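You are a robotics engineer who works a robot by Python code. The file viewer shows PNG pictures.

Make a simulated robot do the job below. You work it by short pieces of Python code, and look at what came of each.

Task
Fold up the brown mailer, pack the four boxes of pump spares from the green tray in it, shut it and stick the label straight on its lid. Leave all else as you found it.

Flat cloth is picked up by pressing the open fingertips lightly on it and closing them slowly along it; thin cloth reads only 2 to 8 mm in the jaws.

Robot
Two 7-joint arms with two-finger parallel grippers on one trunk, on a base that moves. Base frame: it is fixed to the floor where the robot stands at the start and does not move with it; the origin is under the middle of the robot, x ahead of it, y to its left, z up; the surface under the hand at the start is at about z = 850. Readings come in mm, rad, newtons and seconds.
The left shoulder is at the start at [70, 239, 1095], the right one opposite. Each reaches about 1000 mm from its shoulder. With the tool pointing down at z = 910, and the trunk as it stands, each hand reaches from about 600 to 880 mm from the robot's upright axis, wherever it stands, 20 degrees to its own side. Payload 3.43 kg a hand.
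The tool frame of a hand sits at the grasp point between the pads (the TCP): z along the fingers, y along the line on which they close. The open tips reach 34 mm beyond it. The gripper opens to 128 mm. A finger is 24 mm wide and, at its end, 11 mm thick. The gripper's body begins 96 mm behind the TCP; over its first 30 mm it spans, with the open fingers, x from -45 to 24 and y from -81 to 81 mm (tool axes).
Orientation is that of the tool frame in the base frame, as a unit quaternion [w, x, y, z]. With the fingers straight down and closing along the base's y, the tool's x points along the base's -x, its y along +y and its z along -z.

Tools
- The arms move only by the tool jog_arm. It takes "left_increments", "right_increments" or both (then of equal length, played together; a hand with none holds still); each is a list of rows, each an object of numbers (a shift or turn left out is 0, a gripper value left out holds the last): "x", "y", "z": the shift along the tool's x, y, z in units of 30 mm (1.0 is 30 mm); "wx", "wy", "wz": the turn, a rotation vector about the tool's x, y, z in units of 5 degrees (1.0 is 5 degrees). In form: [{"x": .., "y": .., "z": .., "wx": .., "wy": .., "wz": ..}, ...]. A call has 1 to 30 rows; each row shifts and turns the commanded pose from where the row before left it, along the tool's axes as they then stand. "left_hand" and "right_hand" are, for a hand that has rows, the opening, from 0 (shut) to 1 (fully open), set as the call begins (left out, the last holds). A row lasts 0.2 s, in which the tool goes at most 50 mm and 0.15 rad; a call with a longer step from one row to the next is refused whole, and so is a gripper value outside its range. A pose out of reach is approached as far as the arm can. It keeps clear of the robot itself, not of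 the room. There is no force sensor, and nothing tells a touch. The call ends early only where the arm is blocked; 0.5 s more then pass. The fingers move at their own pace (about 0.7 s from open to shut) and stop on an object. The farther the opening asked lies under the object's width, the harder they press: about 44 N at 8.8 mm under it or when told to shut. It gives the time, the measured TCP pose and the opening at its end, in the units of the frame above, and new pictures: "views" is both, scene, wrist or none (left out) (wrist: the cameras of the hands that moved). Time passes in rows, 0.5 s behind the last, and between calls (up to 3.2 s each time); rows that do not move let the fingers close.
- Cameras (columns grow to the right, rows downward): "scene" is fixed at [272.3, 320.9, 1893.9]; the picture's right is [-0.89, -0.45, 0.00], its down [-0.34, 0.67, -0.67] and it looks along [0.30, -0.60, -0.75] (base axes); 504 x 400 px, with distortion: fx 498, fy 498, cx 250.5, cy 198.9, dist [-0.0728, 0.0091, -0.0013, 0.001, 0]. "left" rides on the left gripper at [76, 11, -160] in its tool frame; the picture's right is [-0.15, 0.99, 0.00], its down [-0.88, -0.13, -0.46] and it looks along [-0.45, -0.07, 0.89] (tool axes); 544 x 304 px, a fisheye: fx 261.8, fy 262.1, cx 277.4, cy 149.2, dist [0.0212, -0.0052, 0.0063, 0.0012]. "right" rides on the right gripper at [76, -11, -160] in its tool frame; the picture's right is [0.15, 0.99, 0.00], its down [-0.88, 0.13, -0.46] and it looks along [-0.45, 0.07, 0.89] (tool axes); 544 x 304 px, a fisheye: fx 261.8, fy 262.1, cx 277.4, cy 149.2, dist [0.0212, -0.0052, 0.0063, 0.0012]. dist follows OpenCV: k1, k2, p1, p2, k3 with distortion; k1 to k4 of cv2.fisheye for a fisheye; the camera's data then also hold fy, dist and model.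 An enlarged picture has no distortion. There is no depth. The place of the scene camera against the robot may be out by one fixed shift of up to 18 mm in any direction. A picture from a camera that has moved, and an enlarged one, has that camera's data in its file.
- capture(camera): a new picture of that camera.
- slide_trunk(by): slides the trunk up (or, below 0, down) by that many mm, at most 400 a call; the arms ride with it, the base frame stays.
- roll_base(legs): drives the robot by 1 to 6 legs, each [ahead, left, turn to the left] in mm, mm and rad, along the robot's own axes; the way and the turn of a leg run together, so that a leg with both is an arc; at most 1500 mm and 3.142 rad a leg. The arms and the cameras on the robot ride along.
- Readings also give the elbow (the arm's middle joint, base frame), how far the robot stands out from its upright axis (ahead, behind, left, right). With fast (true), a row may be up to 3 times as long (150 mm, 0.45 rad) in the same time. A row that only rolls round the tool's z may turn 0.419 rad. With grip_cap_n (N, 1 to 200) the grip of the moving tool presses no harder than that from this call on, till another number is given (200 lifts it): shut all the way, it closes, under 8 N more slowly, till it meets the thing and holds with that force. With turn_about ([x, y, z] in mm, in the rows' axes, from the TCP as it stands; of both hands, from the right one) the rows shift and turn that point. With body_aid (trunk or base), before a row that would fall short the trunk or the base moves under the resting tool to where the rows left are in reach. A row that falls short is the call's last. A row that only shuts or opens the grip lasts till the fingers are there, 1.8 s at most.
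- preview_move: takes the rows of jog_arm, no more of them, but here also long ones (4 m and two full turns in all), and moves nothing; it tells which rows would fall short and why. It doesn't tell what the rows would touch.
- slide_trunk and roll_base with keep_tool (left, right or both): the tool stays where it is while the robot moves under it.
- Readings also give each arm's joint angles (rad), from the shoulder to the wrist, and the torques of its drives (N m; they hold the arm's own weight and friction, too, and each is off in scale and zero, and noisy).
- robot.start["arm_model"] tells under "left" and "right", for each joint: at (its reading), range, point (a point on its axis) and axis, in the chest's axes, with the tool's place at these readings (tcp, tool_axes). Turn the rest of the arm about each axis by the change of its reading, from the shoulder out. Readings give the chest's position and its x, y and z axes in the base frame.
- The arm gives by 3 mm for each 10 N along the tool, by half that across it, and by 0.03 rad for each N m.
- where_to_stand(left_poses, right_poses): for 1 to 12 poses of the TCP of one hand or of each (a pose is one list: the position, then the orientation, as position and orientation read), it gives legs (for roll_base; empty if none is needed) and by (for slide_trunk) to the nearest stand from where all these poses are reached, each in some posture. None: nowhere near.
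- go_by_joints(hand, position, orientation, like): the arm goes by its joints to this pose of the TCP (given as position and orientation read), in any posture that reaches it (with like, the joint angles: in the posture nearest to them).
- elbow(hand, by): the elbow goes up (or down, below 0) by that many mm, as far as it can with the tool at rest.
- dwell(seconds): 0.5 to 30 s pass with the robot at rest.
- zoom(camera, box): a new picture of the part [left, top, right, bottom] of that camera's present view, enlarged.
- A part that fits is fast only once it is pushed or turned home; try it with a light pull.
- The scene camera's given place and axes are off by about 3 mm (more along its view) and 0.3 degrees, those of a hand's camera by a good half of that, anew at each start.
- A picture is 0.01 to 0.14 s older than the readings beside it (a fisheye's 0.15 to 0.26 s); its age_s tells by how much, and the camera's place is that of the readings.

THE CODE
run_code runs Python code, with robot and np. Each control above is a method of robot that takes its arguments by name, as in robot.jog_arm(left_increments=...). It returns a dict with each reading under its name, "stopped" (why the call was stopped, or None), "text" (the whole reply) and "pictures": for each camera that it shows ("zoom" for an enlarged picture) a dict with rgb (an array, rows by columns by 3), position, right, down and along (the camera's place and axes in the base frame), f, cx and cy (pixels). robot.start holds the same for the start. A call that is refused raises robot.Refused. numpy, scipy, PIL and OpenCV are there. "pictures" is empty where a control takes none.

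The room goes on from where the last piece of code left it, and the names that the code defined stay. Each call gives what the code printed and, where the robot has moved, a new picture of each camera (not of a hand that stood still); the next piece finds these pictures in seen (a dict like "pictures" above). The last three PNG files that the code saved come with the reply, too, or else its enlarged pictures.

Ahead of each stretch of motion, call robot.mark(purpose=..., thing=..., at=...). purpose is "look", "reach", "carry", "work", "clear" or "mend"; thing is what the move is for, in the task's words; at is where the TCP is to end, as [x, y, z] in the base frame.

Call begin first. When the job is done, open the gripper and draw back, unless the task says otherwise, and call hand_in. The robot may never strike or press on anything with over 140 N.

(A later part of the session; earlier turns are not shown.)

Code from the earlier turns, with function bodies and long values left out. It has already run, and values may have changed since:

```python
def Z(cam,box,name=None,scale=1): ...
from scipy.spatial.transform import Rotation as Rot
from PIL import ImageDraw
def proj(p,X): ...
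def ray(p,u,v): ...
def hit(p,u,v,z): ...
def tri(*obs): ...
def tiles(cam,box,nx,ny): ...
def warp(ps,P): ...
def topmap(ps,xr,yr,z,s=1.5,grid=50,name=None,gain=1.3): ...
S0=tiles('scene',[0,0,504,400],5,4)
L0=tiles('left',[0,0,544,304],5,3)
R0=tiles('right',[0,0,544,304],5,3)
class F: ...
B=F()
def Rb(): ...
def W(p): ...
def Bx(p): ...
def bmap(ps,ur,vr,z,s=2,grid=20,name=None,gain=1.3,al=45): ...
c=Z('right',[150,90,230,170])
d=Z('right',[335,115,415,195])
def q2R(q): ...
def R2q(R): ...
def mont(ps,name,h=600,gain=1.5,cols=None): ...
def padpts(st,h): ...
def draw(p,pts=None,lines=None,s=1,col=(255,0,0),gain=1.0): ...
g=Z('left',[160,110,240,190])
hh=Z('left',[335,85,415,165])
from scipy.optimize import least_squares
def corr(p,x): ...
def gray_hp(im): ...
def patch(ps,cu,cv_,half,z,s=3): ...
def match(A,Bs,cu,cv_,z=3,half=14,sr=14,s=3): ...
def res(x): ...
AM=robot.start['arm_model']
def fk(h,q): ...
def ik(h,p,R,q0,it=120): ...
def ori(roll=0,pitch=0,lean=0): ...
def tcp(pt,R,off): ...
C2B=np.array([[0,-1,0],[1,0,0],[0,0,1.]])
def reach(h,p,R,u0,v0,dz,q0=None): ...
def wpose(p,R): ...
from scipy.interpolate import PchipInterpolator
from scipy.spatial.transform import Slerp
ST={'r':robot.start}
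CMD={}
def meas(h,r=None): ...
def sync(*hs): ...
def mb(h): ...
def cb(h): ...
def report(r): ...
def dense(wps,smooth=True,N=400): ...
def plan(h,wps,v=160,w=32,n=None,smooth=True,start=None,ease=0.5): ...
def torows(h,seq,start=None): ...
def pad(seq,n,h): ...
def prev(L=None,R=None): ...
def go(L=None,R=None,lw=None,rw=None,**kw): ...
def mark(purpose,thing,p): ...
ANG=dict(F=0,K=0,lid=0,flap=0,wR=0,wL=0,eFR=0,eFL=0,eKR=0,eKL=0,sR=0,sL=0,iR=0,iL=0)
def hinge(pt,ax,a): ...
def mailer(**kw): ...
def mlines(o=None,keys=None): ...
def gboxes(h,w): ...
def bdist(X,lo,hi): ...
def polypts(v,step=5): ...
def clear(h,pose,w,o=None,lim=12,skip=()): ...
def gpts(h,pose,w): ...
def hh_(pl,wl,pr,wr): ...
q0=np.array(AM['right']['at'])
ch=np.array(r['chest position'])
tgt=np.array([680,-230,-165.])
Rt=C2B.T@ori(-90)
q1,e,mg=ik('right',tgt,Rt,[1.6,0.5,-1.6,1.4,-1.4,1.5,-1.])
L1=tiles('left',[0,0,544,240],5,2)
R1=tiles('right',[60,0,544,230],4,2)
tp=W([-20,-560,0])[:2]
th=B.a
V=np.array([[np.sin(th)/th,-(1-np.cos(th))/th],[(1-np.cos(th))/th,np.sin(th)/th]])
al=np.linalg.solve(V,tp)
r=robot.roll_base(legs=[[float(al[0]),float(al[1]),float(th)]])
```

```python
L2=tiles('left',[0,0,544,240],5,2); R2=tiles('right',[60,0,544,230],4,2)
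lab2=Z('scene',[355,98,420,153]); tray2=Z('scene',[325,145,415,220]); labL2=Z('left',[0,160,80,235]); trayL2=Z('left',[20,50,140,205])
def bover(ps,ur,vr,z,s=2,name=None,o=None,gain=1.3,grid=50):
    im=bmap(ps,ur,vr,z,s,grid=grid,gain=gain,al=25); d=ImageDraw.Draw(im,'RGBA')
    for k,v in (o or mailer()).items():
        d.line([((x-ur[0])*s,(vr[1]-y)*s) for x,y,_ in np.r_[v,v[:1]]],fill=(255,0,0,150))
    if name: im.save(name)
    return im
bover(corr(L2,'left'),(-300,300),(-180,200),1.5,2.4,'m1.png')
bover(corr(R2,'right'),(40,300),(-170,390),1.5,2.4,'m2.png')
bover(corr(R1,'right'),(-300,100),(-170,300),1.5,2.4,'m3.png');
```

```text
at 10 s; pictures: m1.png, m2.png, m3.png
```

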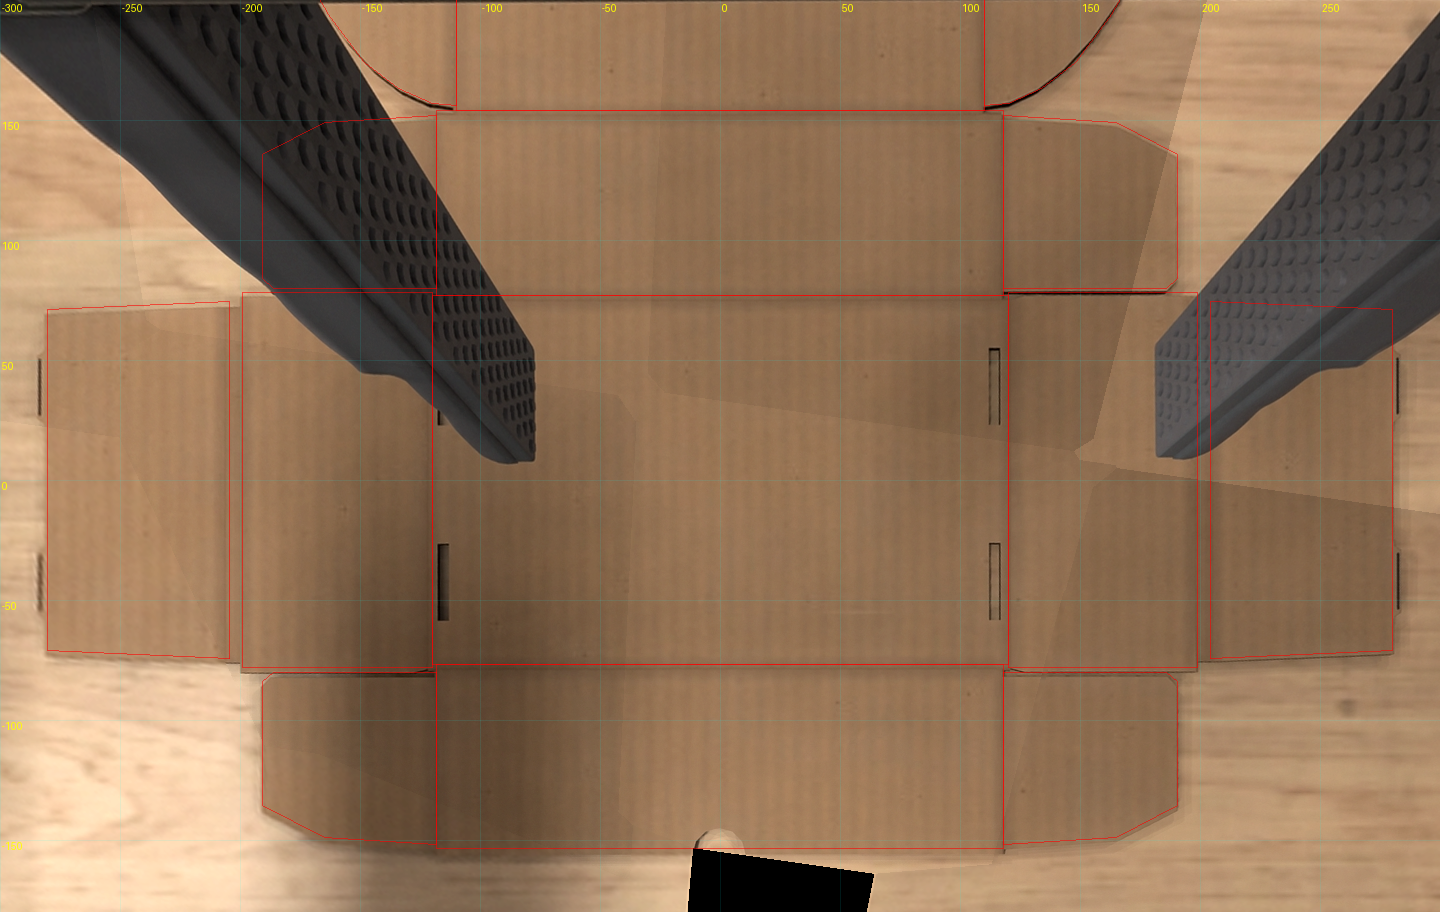

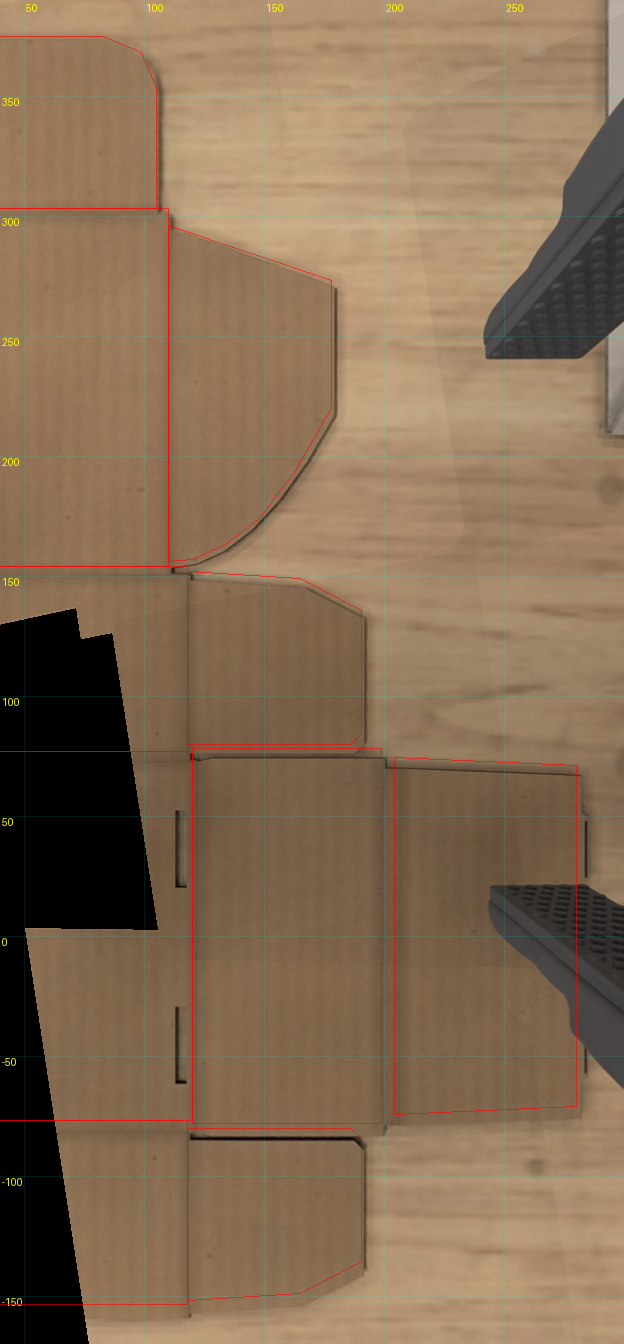

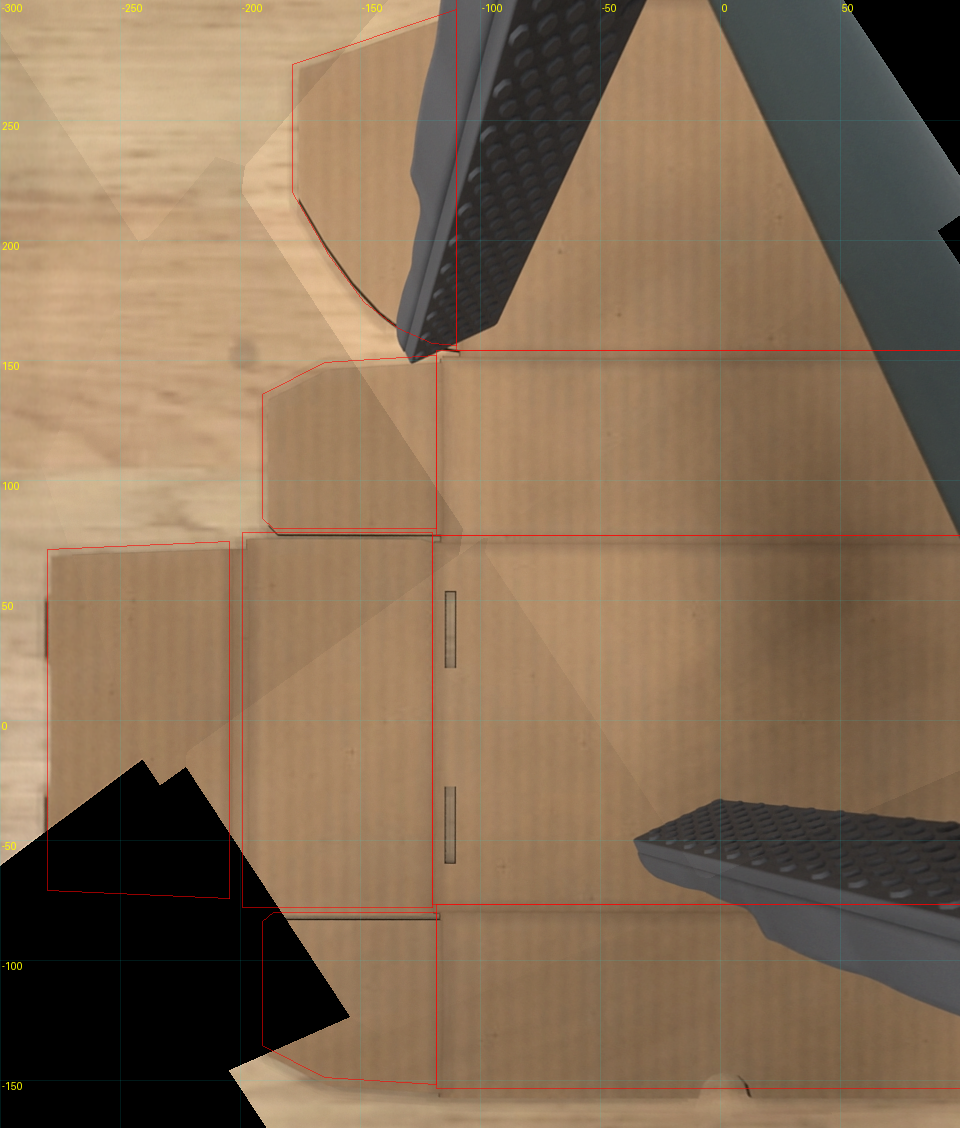

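```python
RL=ori(0,45); pL=tcp([10,15,9],RL,[12,0,34])
RR=ori(-90,-2); pR=tcp([125.5,308,12],RR,[0,64,34])
Ls=plan('left',[(tcp([18,0,70],ori(0,35),[12,0,34]),ori(0,35)),(pL,RL)],v=130,w=28)
Rs=plan('right',[(pR+[8,-6,50],RR),(pR,RR)],n=len(Ls))
print(len(Ls),[hh_(a,60,b_,128) for a,b_ in zip(Ls,Rs)])
if prev(Ls,Rs):
    mark('reach','brown mailer',pR)
    r=go(Ls,Rs,lw=0,rw=128)
    print(r['left_joint torques'],r['right_joint torques'])
    R3=tiles('right',[140,0,460,230],3,2); L3=tiles('left',[60,0,500,230],3,2)
    bover(corr(R3,'right'),(40,220),(130,390),1.5,4,'m1.png',grid=10)
    bover(corr(L3,'left'),(-200,200),(-170,100),1.5,3,'m2.png')
```

```text
10 [93.1, 101.1, 115.8, 134.0, 145.9, 150.1, 152.2, 151.2, 149.1, 147.8]
preview: every row is in reach
L tcp [ 9.8 -0.7 42. ] meas-cmd [-0.2 -0.1  0.4] [-0.2 -0.  -0. ] w 0.0 elb [-293.  -66.  318.] q [ 1.6  0.1 -1.9  2.1 -2.5  1.7 -1.1]
R tcp [124.7 245.2  49.2] meas-cmd [-0.8 -0.   1. ] [ 0.3 -0.  -0.2] w 127.9 elb [256. -63. 326.] q [ 1.6  0.2 -1.7  0.7 -1.4  1.5 -1.1]
t 13.1 chest [ -20.8 -556.1  335.1]
[23.26, 2.36, 6.18, -1.6, -0.74, 0.39, 0.05] [37.31, -0.02, 6.06, -2.78, -0.17, 0.24, -0.08]
at 13 s; pictures: scene, right, left, m1.png, m2.png
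```

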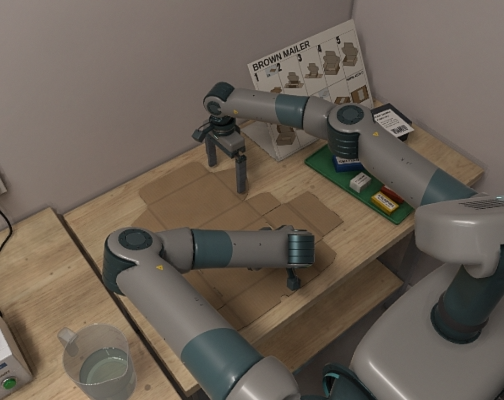

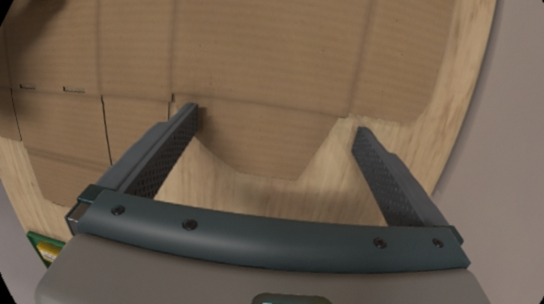

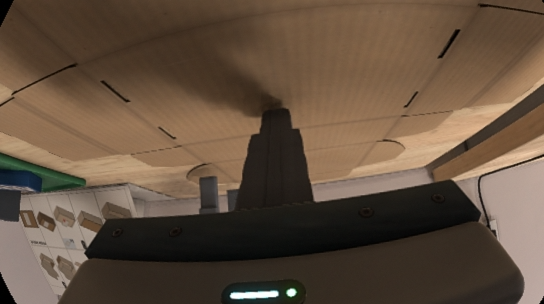

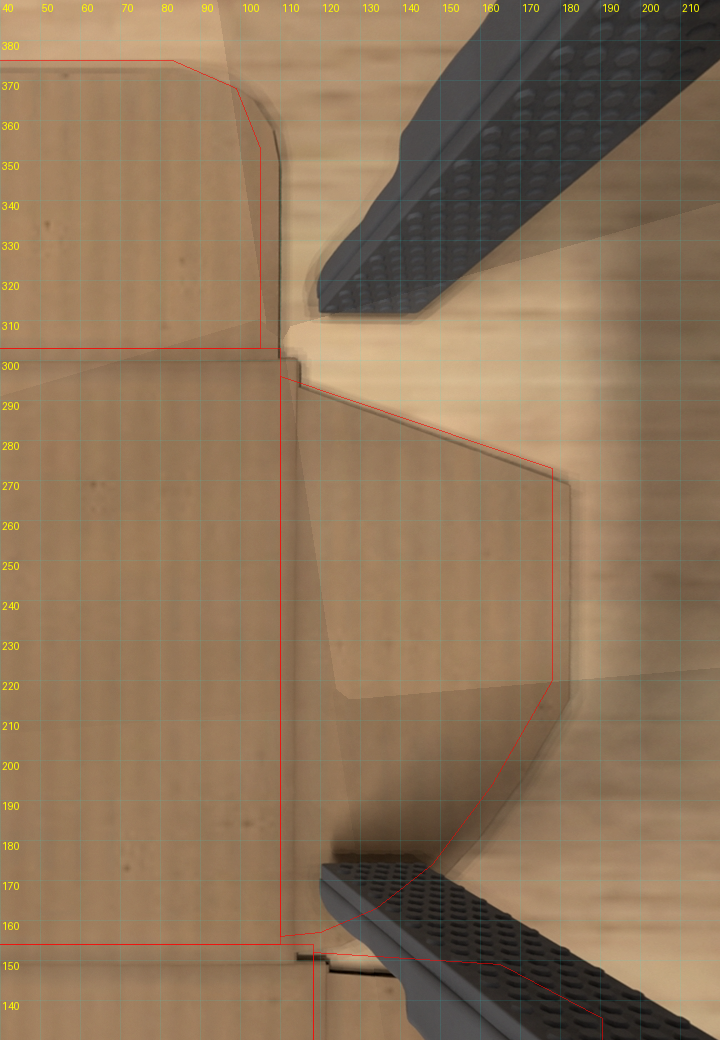

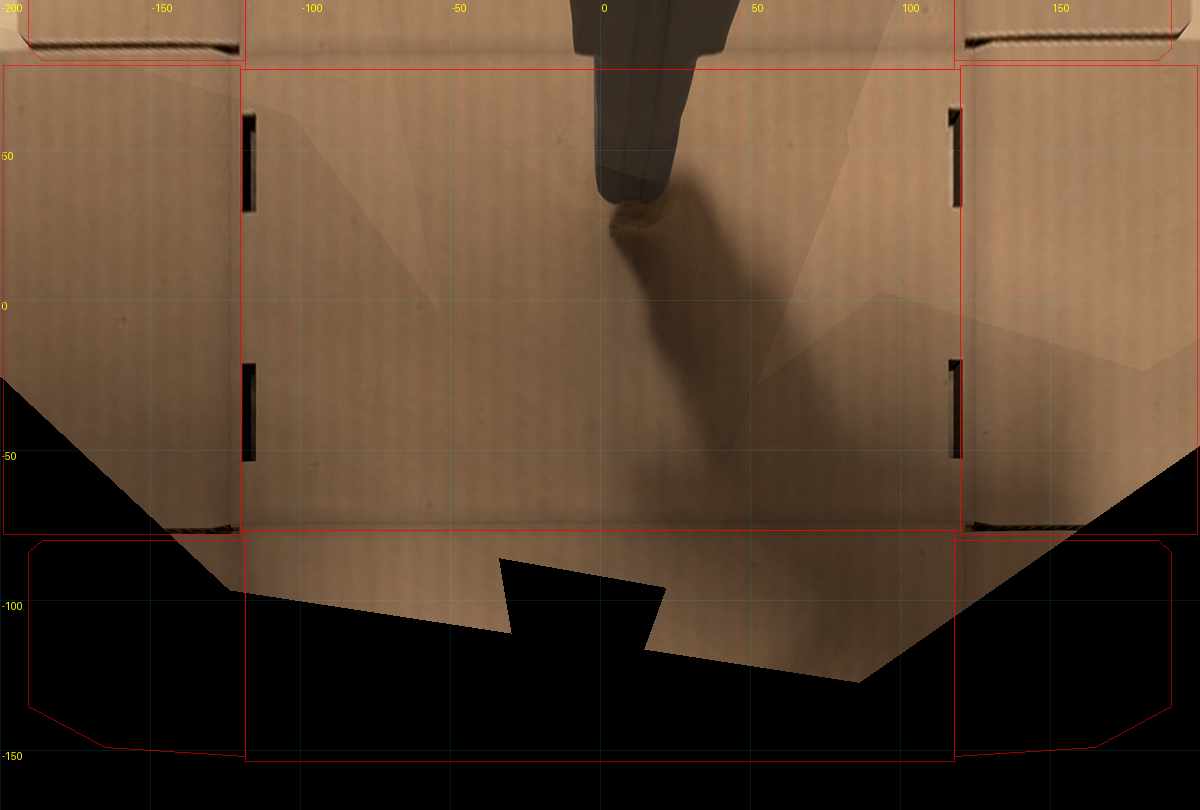

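```python
def camrel(p,h,r=None):
    t,R=meas(h,r); return R.T@(p['position']-t),R.T@np.stack([p['right'],p['down'],p['along']],1)
for h in('right','left'):
    p0=robot.start['pictures'][h]; p1=robot.capture(camera=h); print(list(p1.keys())); p1=p1['pictures'][h]
    a0,A0=camrel(p0,h,robot.start); a1,A1=camrel(p1,h)
    print(h,a0,a1,np.degrees(Rot.from_matrix(A0.T@A1).as_rotvec()))
    with np.printoptions(precision=3): print(A0)
print(camrel(R3[0],'right'))
c2=Z('right',[150,90,230,170]); d2=Z('right',[335,115,415,195])
mont([draw(corr(c2,'right'),padpts(ST['r'],'right')),draw(corr(d2,'right'),padpts(ST['r'],'right'))],'m1.png',h=544,cols=2)
print(ST['r']['right_orientation'])
```

```text
['stopped', 'text', 'taken', 'pictures']
right [  77.4  -11.  -158.5] [  74.8  -11.7 -159.2] [ 0.2 -0.   0. ]
[[ 0.144 -0.88  -0.453]
 [ 0.99   0.128  0.067]
 [-0.001 -0.458  0.889]]
['stopped', 'text', 'taken', 'pictures']
left [  76.7   10.1 -158.3] [  75.7   10.9 -159.6] [ 0.   0.1 -0.1]
[[-0.147 -0.88  -0.452]
 [ 0.989 -0.131 -0.066]
 [-0.001 -0.457  0.89 ]]
(array([  74.8,  -11.7, -159.2]), array([[ 0.1, -0.9, -0.5],
       [ 1. ,  0.1,  0.1],
       [-0. , -0.5,  0.9]]))
[-0.012, 0.843, 0.537, -0.008]
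at 13 s; pictures: m1.png
```

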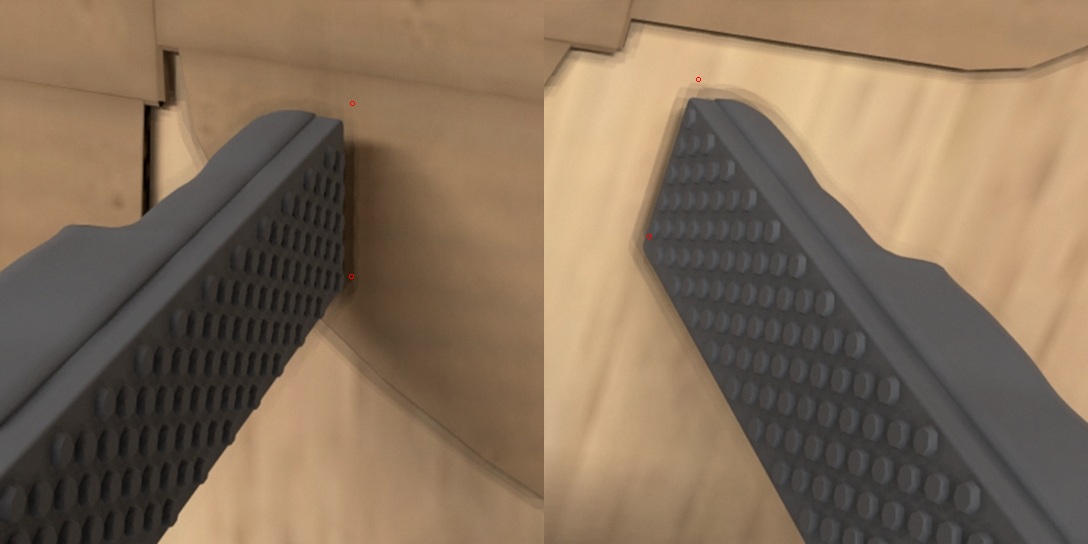

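```python
VIEWS={'S0':('scene',S0),'L0':('left',L0),'L1':('left',L1),'L2':('left',L2),'L3':('left',L3),'R0':('right',R0),'R1':('right',R1),'R2':('right',R2),'R3':('right',R3)}
cand=[]
for k,v in mailer().items():
    for p in v:
        if all(np.hypot(p[0]-c_[0],p[1]-c_[1])>14 for c_ in cand): cand.append((round(p[0]),round(p[1]),1))
cand+=[(0,-148,1)]+[(su*115,sv,1) for su in(1,-1) for sv in(-56,-25,25,56)]+[(260,-95,0),(292,185,0),(300,71,0),(-200,155,0),(262,368,0),(-166,400,0)]
def match2(na,nb,cu,cv_,z=3.):
    A=corr(VIEWS[na][1],VIEWS[na][0]); Bs=corr(VIEWS[nb][1],VIEWS[nb][0])
    try: m=match(A,Bs,cu,cv_,z=z,half=12,sr=8)
    except Exception as e: return None
    if m is None: return None
    raw=lambda n,p:[q for q in VIEWS[n][1] if q['rgb'] is p['rgb']][0]
    return m[0],m[1],m[2],(raw(na,m[3][0]),m[3][1]),(raw(nb,m[4][0]),m[4][1])
names=list(VIEWS); M2=[]
for i,na in enumerate(names):
    for nb in names[i+1:]:
        for cu,cv_,ob in cand:
            m=match2(na,nb,cu,cv_)
            if m and m[0]>0.72: M2.append((na,nb,cu,cv_,ob,m))
print(len(M2))
from collections import Counter
print(Counter([m[0] for m in M2]+[m[1] for m in M2]))
def res2(x,perview=False):
    C={'scene':x[0:6],'left':x[6:12],'right':x[12:18]}; zt=x[18]; r=[]
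    CV={n:C[VIEWS[n][0]]+(x[19+6*i:25+6*i] if perview else 0) for i,n in enumerate(names)}
    base={n:corr(VIEWS[n][1][0],CV[n]) for n in names}
    for (na,nb,cu,cv_,ob,m),(da,db) in zip(M2,DIRS):
        z=zt+ob*1.1; o=[]
        for n,dd in((na,da),(nb,db)):
            p=base[n]; w_=dd[0]*p['right']+dd[1]*p['down']+dd[2]*p['along']; o.append(p['position']+w_*(z-p['position'][2])/w_[2])
        r+=list((o[0]-o[1])[:2]/0.6)
    r+=list(x[0:3]/8)+list(x[3:6]/0.25)+list(x[6:9]/1.5)+list(x[9:12]/0.17)+list(x[12:15]/1.5)+list(x[15:18]/0.17)
    if perview: r+=list(x[19:]/np.tile([0.7,0.7,0.7,.1,.1,.1],len(names)))
    return np.array(r)
cd=lambda p,uv:np.array([(uv[0]-p['cx'])/p['f'],(uv[1]-p['cy'])/p['f'],1])
DIRS=[(cd(*m[5][3]),cd(*m[5][4])) for m in M2]
x0=np.zeros(19);x0[18]=850
s_=least_squares(res2,x0,loss='soft_l1'); x=s_.x
with np.printoptions(precision=2): print(x[:6],x[6:12],x[12:18],x[18])
rr=s_.fun[:2*len(M2)].reshape(-1,2)*0.6; print('median',np.median(abs(rr)),'rms',np.sqrt((rr**2).mean()))
for n in names:
    e=[rr[i]*(1 if m[0]==n else -1) for i,m in enumerate(M2) if n in m[:2]]
    if e:
        with np.printoptions(precision=2): print(n,len(e),np.median(e,0),np.median(np.abs(e),0))
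print(np.sqrt(np.diag(np.linalg.inv(s_.jac.T@s_.jac))))
```

```text
288
Counter({'L1': 116, 'S0': 111, 'L0': 105, 'L3': 63, 'L2': 57, 'R2': 53, 'R0': 35, 'R1': 33, 'R3': 3})
[-3.45 12.81  0.35  0.33  0.15 -0.13] [ 2.03  3.44 -1.9   0.04 -0.19  0.12] [ 1.77 -1.96 -1.4  -0.02 -0.17 -0.05] 853.0607190565322
median 0.6743530721593061 rms 1.2001645407535741
S0 111 [ 0.03 -0.03] [0.64 0.41]
L0 105 [-0.75 -0.02] [0.79 0.55]
L1 116 [ 0.92 -0.06] [0.93 0.37]
L2 57 [-0.09  0.39] [0.46 0.5 ]
L3 63 [-0.01 -0.06] [0.92 0.67]
R0 35 [-0.2   0.04] [0.69 0.63]
R1 33 [-1.01  0.26] [1.47 0.79]
R2 53 [ 0.24 -0.7 ] [0.52 1.1 ]
R3 3 [-1.21 -1.27] [1.21 1.27]
[1.8 1.6 0.9 0.1 0.1 0.  0.2 0.3 0.2 0.  0.  0.  0.5 0.6 0.4 0.1 0.1 0.  0.2]
at 13 s; pictures: none, as the robot has not moved
```

```python
def nominal(h):
    s=1 if h=='left' else -1
    Rs=[camrel(robot.start['pictures'][h],h,robot.start)[1],camrel(VIEWS['L3' if s>0 else 'R3'][1][0],h)[1]]
    return Rs
RsL=nominal('left'); RsR=nominal('right'); Mi=np.diag([1,-1,1.])
allR=RsL+[Mi@R@np.diag([-1,1,1.]) for R in RsR]
RnL=Rot.from_matrix(np.array(allR)).mean().as_matrix()
MOUNT={'left':(np.array([76,11,-160.]),RnL),'right':(np.array([76,-11,-160.]),Mi@RnL@np.diag([-1,1,1.]))}
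with np.printoptions(precision=4): print(RnL)
def attool(p,h):
    q=dict(p); q['position']=MOUNT[h][0]; q['right'],q['down'],q['along']=MOUNT[h][1].T; return q
tp_=[np.array([x_,y_,34.]) for y_ in(-64.2,64.2) for x_ in (11.8,-11.8)]
tipobs=[('right',c,tp_[0],(342.5,120.5)),('right',c,tp_[1],(343,288)),('right',d,tp_[2],(145,98)),('right',d,tp_[3],(99,246)),
('left',g,tp_[0],(269,93)),('left',g,tp_[1],(318,254)),('left',hh,tp_[2],(138,132)),('left',hh,tp_[3],(139,291))]
def res3(x):
    r=list(res2(x,True)); C={'left':x[6:12],'right':x[12:18]}
    for cam,p,X,uv in tipobs:
        q=corr(attool(p,cam),C[cam]); r+=list((proj(q,X)-uv)/q['f']*215/0.25)
    return np.array(r)
x0=np.zeros(19+6*len(names));x0[18]=850
s_=least_squares(res3,x0,loss='soft_l1'); x=s_.x
with np.printoptions(precision=2):
    print(x[:6],x[6:12],x[12:18],x[18]); print(s_.fun[-16:]*0.25)
    for i,n in enumerate(names): print(n,x[19+6*i:25+6*i])
rr=s_.fun[:2*len(M2)].reshape(-1,2)*0.6; print('median',np.median(abs(rr)),'rms',np.sqrt((rr**2).mean()))
print(np.sqrt(np.diag(np.linalg.inv(s_.jac.T@s_.jac)))[:19])
CAL={'scene':x[0:6]+x[19:25],'left':x[6:12],'right':x[12:18]}
CV={n:x[{'scene':0,'left':6,'right':12}[VIEWS[n][0]]:][:6]+x[19+6*i:25+6*i] for i,n in enumerate(names)}
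B.o[2]=x[18]
bover(corr(S0,'scene'),(-300,300),(-180,390),1.5,2.4,'m1.png')
bover(corr(L2,CV['L2']),(-300,300),(-180,200),1.5,2.4,'m2.png');
```

```text
[[-0.1451 -0.8803 -0.4517]
 [ 0.9894 -0.1292 -0.0661]
 [-0.0002 -0.4565  0.8897]]
[ 0.88 11.76  3.92  0.18  0.03 -0.06] [ 0.15 -0.01  1.02 -0.04 -0.14  0.06] [-0.17 -3.35  1.7   0.05 -0.06 -0.04] 850.4433876161683
[ 0.1  -0.2  -0.07  0.03  0.11 -0.38 -0.19  0.34  0.06 -0.18  0.28  0.04 -0.08 -0.16 -0.12  0.6 ]
S0 [ 0.01  0.05  0.03  0.02  0.01 -0.01]
L0 [ 0.91  0.47 -0.2   0.04 -0.08 -0.06]
L1 [-0.42 -0.15  0.35  0.08 -0.05  0.  ]
L2 [-0.16  0.31 -0.12 -0.05 -0.01 -0.01]
L3 [-0.5  -0.42 -2.39 -0.13  0.05  0.04]
R0 [ 0.3   0.47  0.83  0.14  0.07 -0.03]
R1 [ 0.3   0.68 -0.01 -0.16  0.   -0.04]
R2 [-0.27  0.19  0.35 -0.09 -0.07  0.05]
R3 [-0.16 -0.11 -0.38  0.   -0.   -0.02]
median 0.288688497032183 rms 0.9764457145842401
[1.9 2.  1.9 0.1 0.1 0.1 0.3 0.3 0.4 0.1 0.1 0.1 0.4 0.5 0.4 0.1 0.1 0.1 0.7]
at 13 s; pictures: m1.png, m2.png
```

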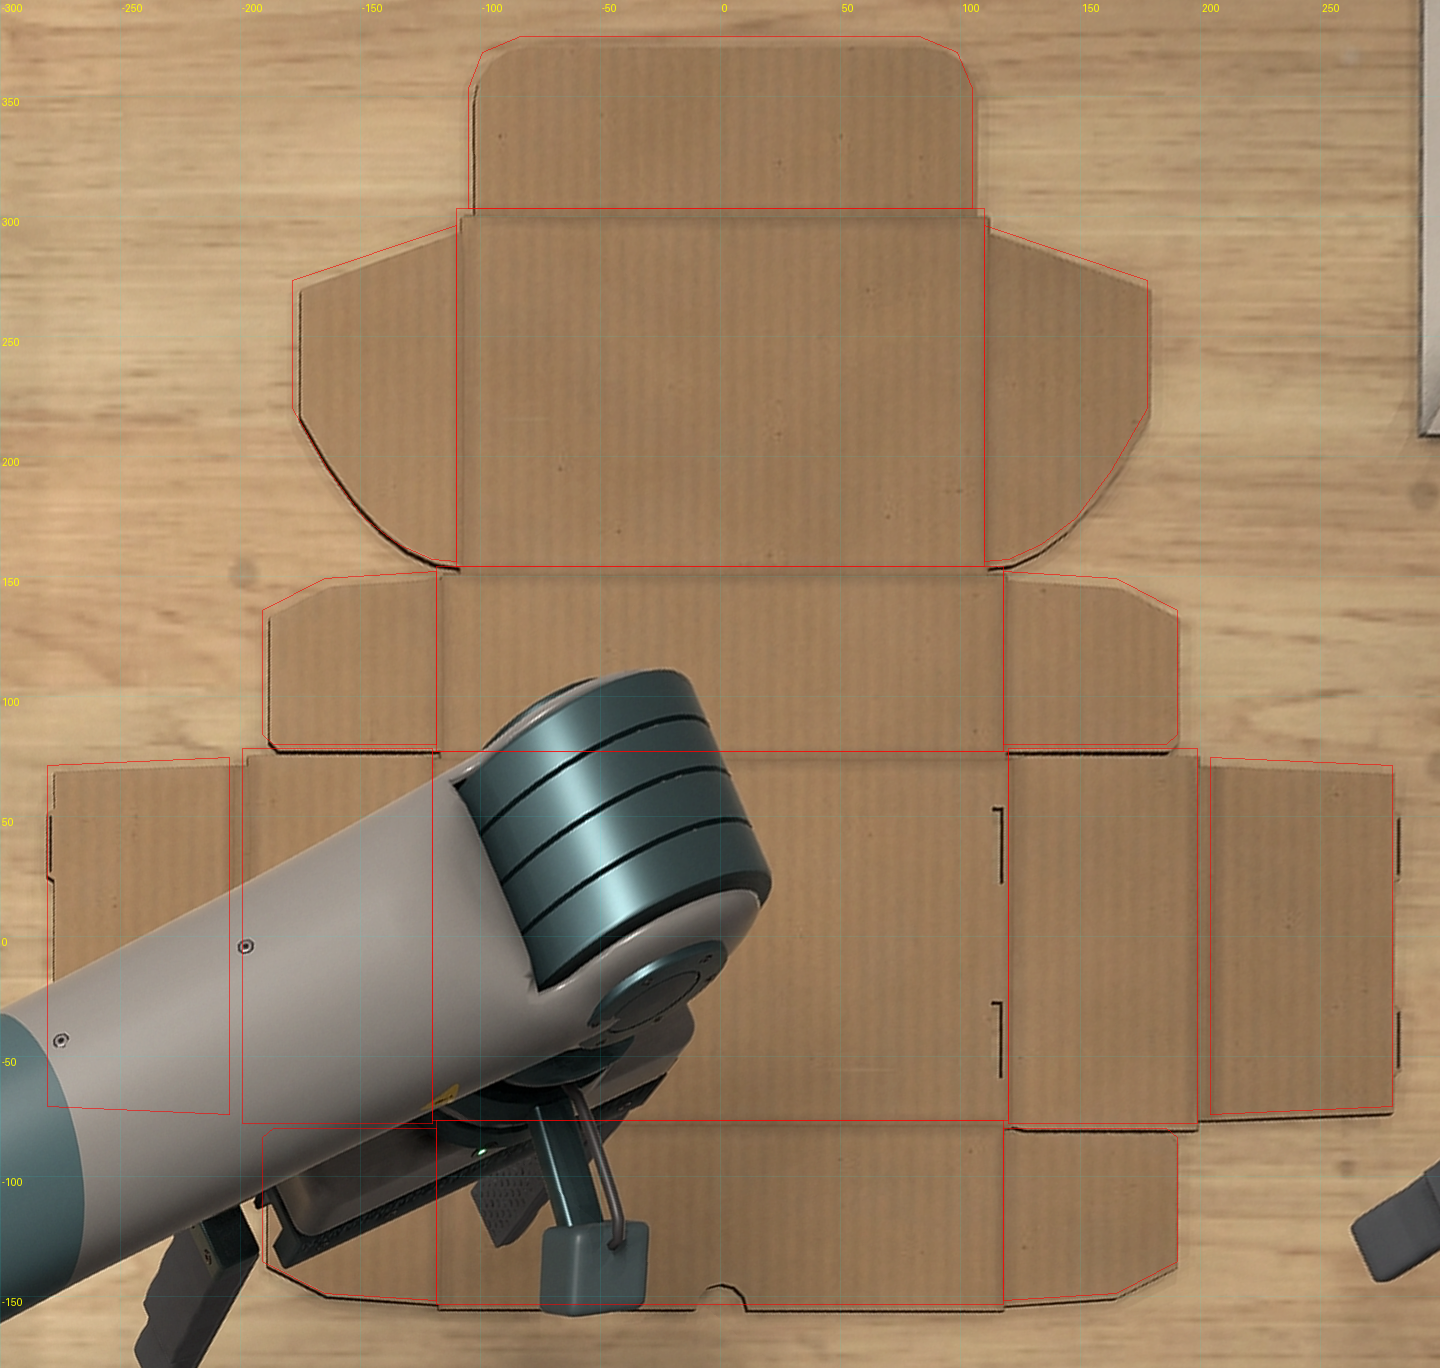

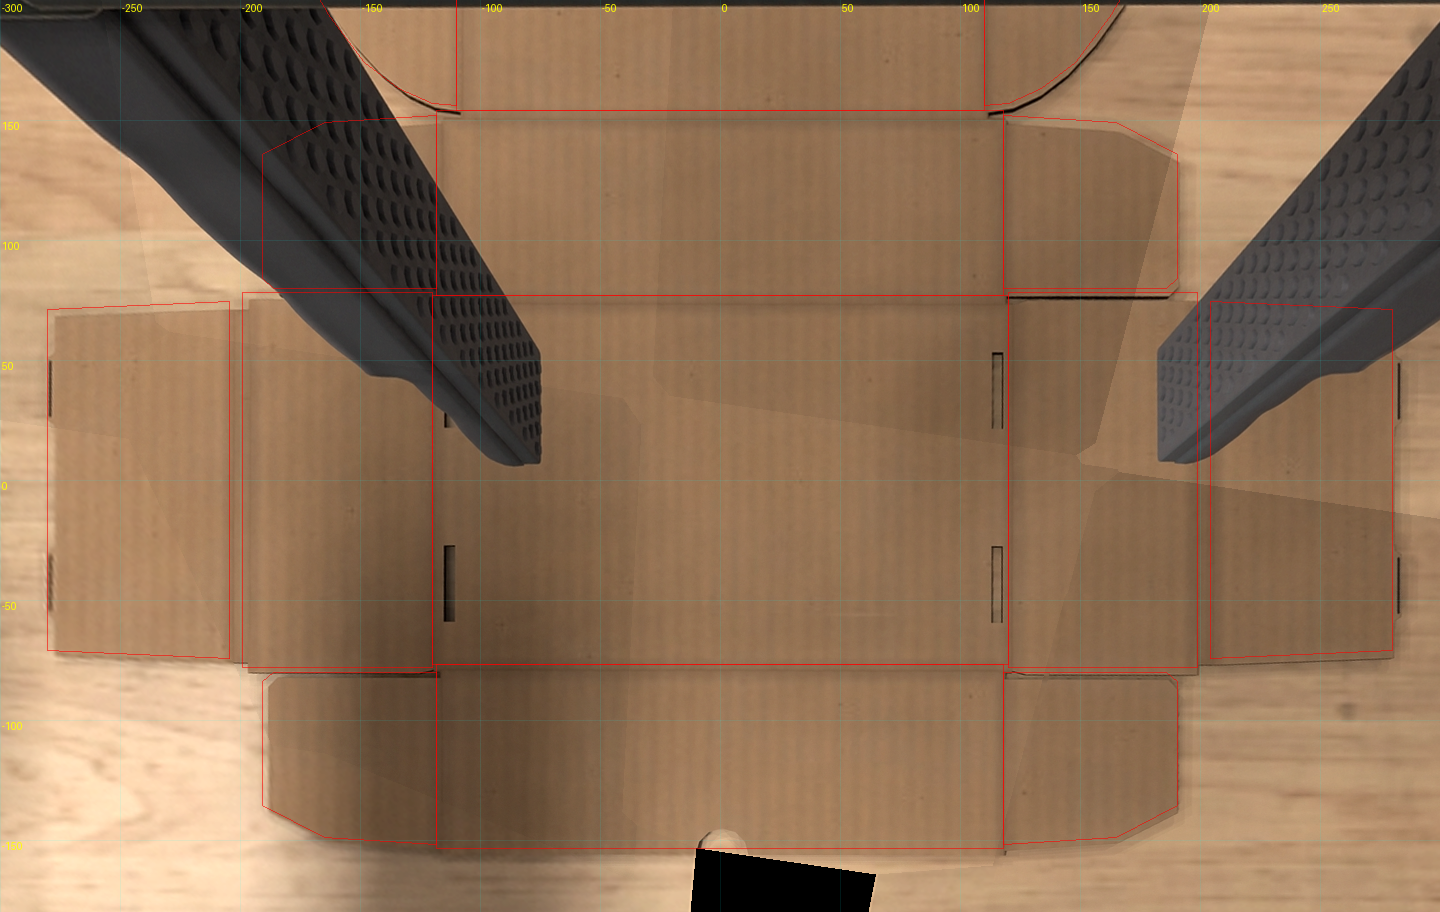

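```python
B.o=W([1.5,-3.0,0]); B.o[2]=850.2
_m0=mailer
def mailer(**kw): return {k:v*0.996 for k,v in _m0(**kw).items()}
def camtool(p,h):
    """tool pose (box frame) from a raw hand picture's data, or from a corrected one when undo is set"""
    Rc=np.stack([p['right'],p['down'],p['along']],1); R=Rc@MOUNT[h][1].T; U_,_,Vt=np.linalg.svd(R); R=U_@Vt
    return Bx(p['position']-R@MOUNT[h][0]),Rb().T@R
for h,T in(('right',R3),('left',L3)):
    p,R=camtool(T[0],h); print(h,'cam',p,'read',mb(h)[0],'cmd',cb(h)[0],np.degrees(Rot.from_matrix(R@cb(h)[1].T).as_rotvec()))
p,R=camtool(R3[0],'right'); print('pad corners',p+R@np.array([12,64,34]),p+R@np.array([-12,64,34]),p+R@np.array([12,-64,34]))
p,R=camtool(L3[0],'left'); print('pin',p+R@np.array([12,0,34]))
bover(corr(R3,'right'),(60,200),(130,380),1.5,5,'m1.png',grid=10)
bover(corr(R3,'right'),(-40,290),(-90,180),1.5,3,'m2.png',grid=50);
```

```text
right cam [124.2 247.4  46.1] read [123.2 248.2  47. ] cmd [124.  248.2  46. ] [ 0.4  0.  -0.3]
left cam [ 8.3  2.8 39.6] read [ 8.3  2.3 39.8] cmd [ 8.5  2.4 39.4] [-0.2  0.1  0. ]
pad corners [112.5 310.5  10.3] [136.5 310.4  10.3] [111.9 182.6  13.9]
pin [ 8.2 18.2  7. ]
at 13 s; pictures: m1.png, m2.png
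```

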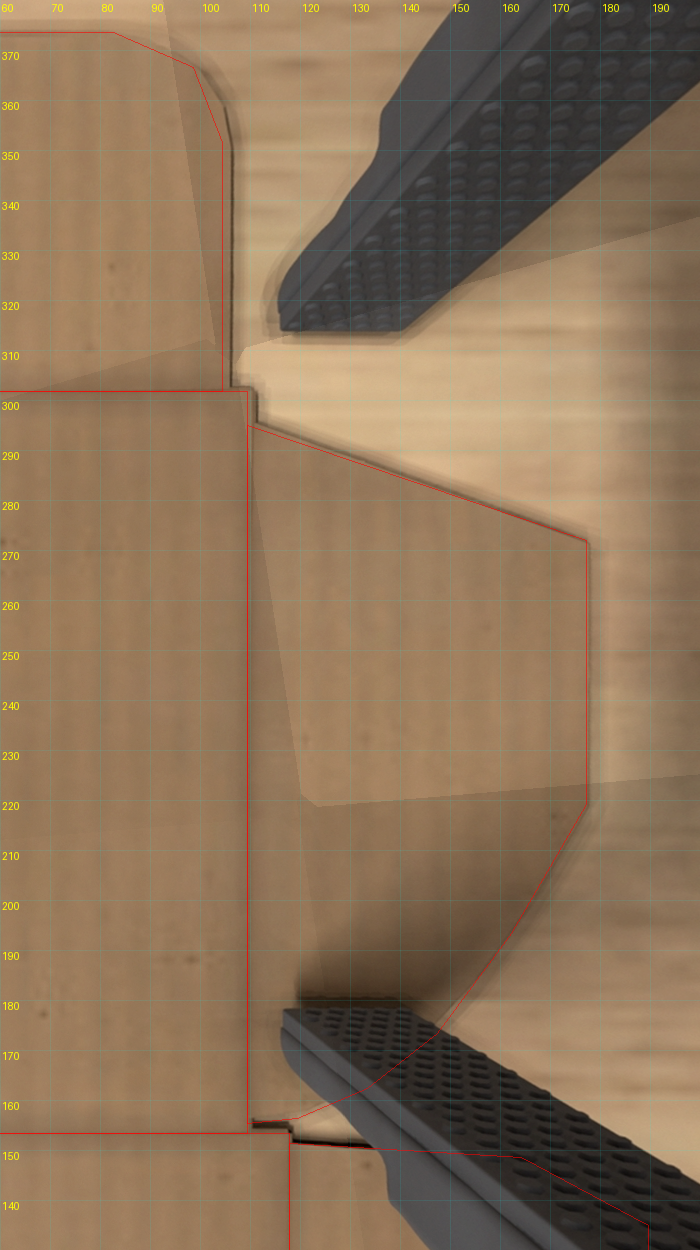

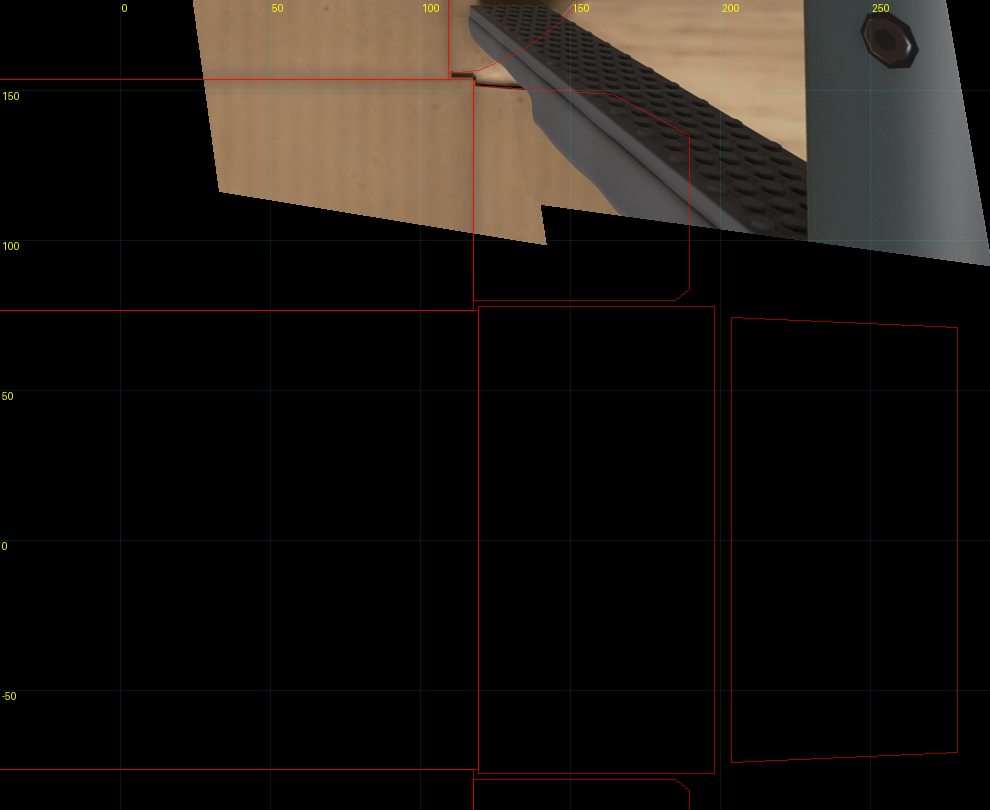

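```python
def tipof(h,off,src='cmd'):
    p,R=cb(h) if src=='cmd' else mb(h); return p+R@np.array(off,float)
FAR=[0,64,34]
Ls=plan('left',[(tcp([8.5,18,-2.5],RL,[12,0,34]),RL)],n=4)
Rs=plan('right',[(tcp([126.3,302,1.5],RR,FAR),RR),(tcp([126.3,298,-0.5],RR,FAR),RR)],n=4)
Rs+=plan('right',[(tcp([126.3,292.3,-0.5],RR,FAR),RR)],n=3,start=Rs[-1])
mark('work','brown mailer',Rs[-1][0])
r=go(Ls,Rs)
print(r['left_joint torques'],r['right_joint torques'])
def look(h,boxes):
    return [corr(Z(h,b_),h) for b_ in boxes]
t=tiles('right',[140,0,460,230],3,2)
p,R=camtool(t[0],'right'); print('pad',p+R@np.array(FAR),tipof('right',FAR,'m'),tipof('right',FAR))
bover(corr(t,'right'),(70,190),(240,350),1.5,8,'m1.png',grid=10)
Z('scene',[195,140,255,200],'m2.png',2);
```

```text
L tcp [ 7.8  1.  35.5] meas-cmd [-0.7 -1.4  5.5] [0.2 0.2 0.2] w 0.0 elb [-290.  -62.  309.] q [ 1.5  0.1 -1.9  2.1 -2.5  1.7 -1. ]
R tcp [126.  231.1  35.6] meas-cmd [-0.3  1.5 -0.1] [ 0.6 -0.1 -0.3] w 127.9 elb [283. -62. 318.] q [ 1.6  0.2 -1.7  0.8 -1.4  1.4 -1. ]
t 14.8 chest [ -22.5 -553.6  333. ]
[18.72, 1.72, 2.78, -1.77, 0.44, -0.7, 0.09] [35.49, -0.46, 6.63, -1.73, 0.37, 0.89, -0.1]
pad [127.5 293.8  -0.5] [126.4 294.2   0. ] [126.3 292.3  -0.5]
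at 15 s; pictures: scene, right, left, m1.png, m2.png
```

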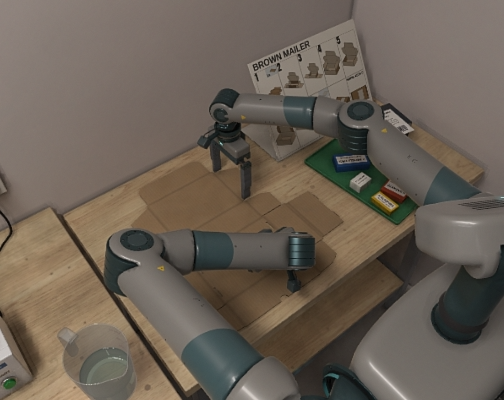

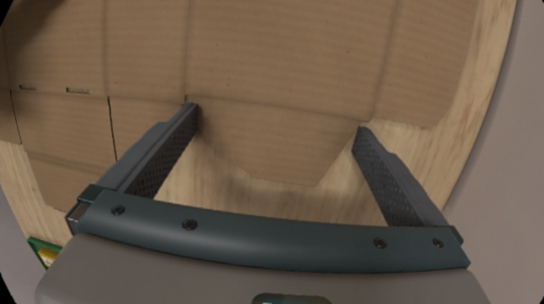

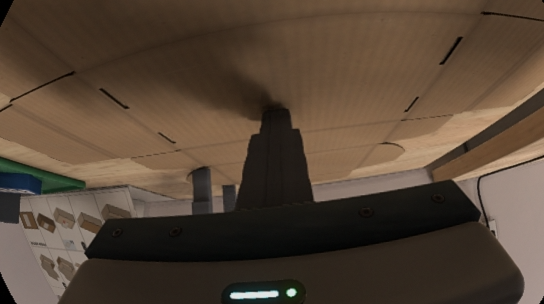

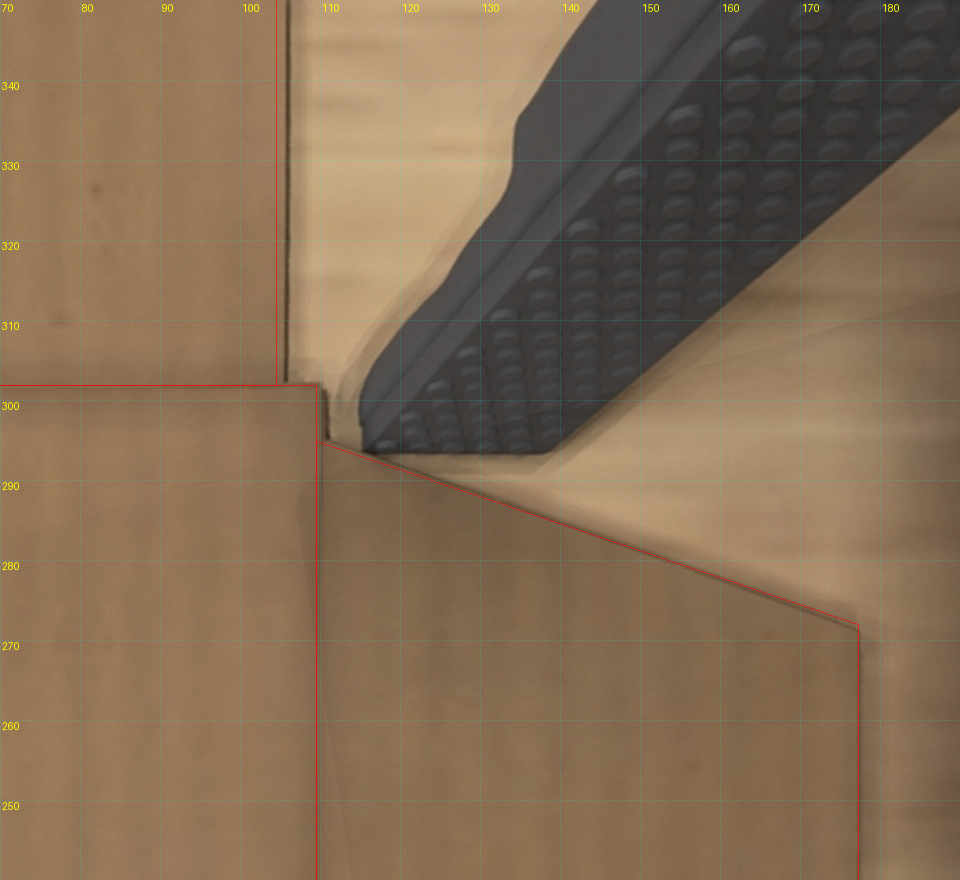

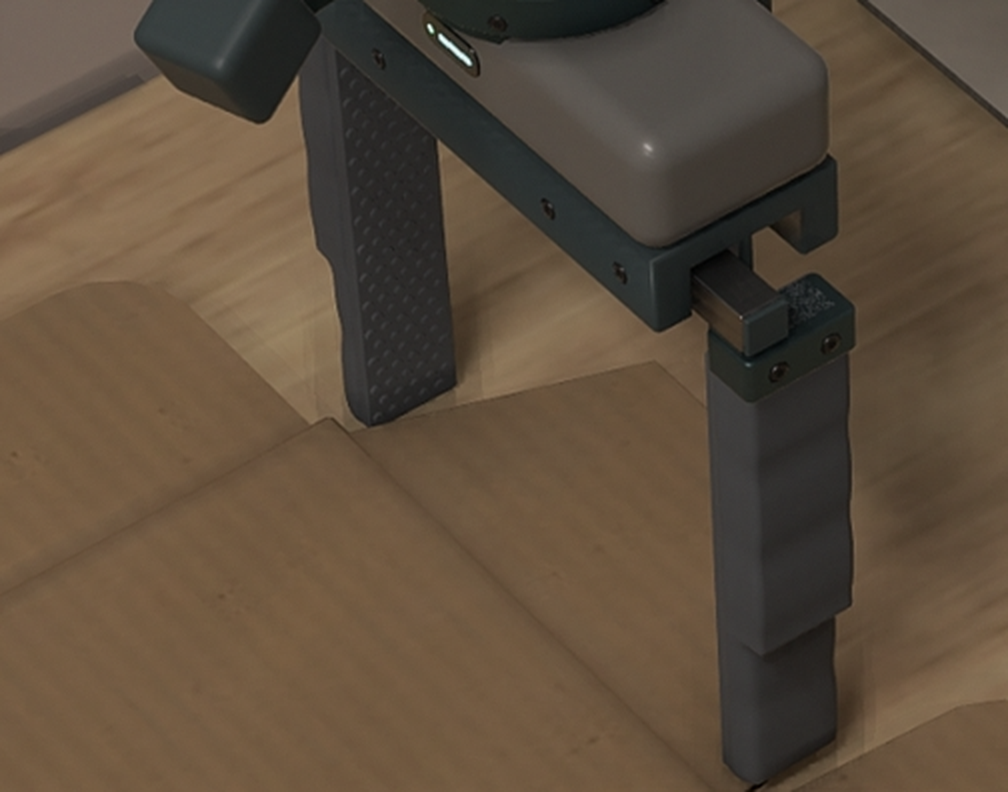

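```python
U0=126.3
def arc(cv_,cz,rad,th): return np.array([U0,cv_+rad*np.cos(np.radians(th)),cz+rad*np.sin(np.radians(th))])
pts=[arc(153.4,-0.5,138.2,0.6),arc(153.4,-0.5,137.8,2.5),arc(153.4,-0.5,137.6,5.5),arc(153.4,-0.5,137.5,9),arc(153.4,-0.5,137.5,13),arc(153.4,-0.5,137.5,17),arc(153.4,-0.5,137.5,20)]
Rs=[(tcp(p,RR,FAR),RR) for p in pts]
mark('work','brown mailer',Rs[-1][0])
r=go(None,Rs)
print(r['right_joint torques'])
Z('scene',[130,130,280,250],'m2.png',2);Z('right',[300,70,400,170],'m1.png',1.5);
```

```text
L tcp [ 8.  -0.1 35.7] meas-cmd [-0.5 -2.6  5.7] [0.  0.2 0. ] w 0.0 elb [-290.  -62.  309.] q [ 1.5  0.1 -1.9  2.1 -2.5  1.7 -1. ]
R tcp [127.9 222.6  83.5] meas-cmd [1.6 2.8 0.8] [ 0.8 -0.4 -0.6] w 127.9 elb [300. -69. 346.] q [ 1.6  0.3 -1.7  0.9 -1.4  1.5 -0.9]
t 16.6 chest [ -23.3 -553.4  332.9]
[33.92, -3.57, 7.69, -0.8, 1.45, 1.78, -0.28]
at 17 s; pictures: scene, right, m2.png, m1.png
```

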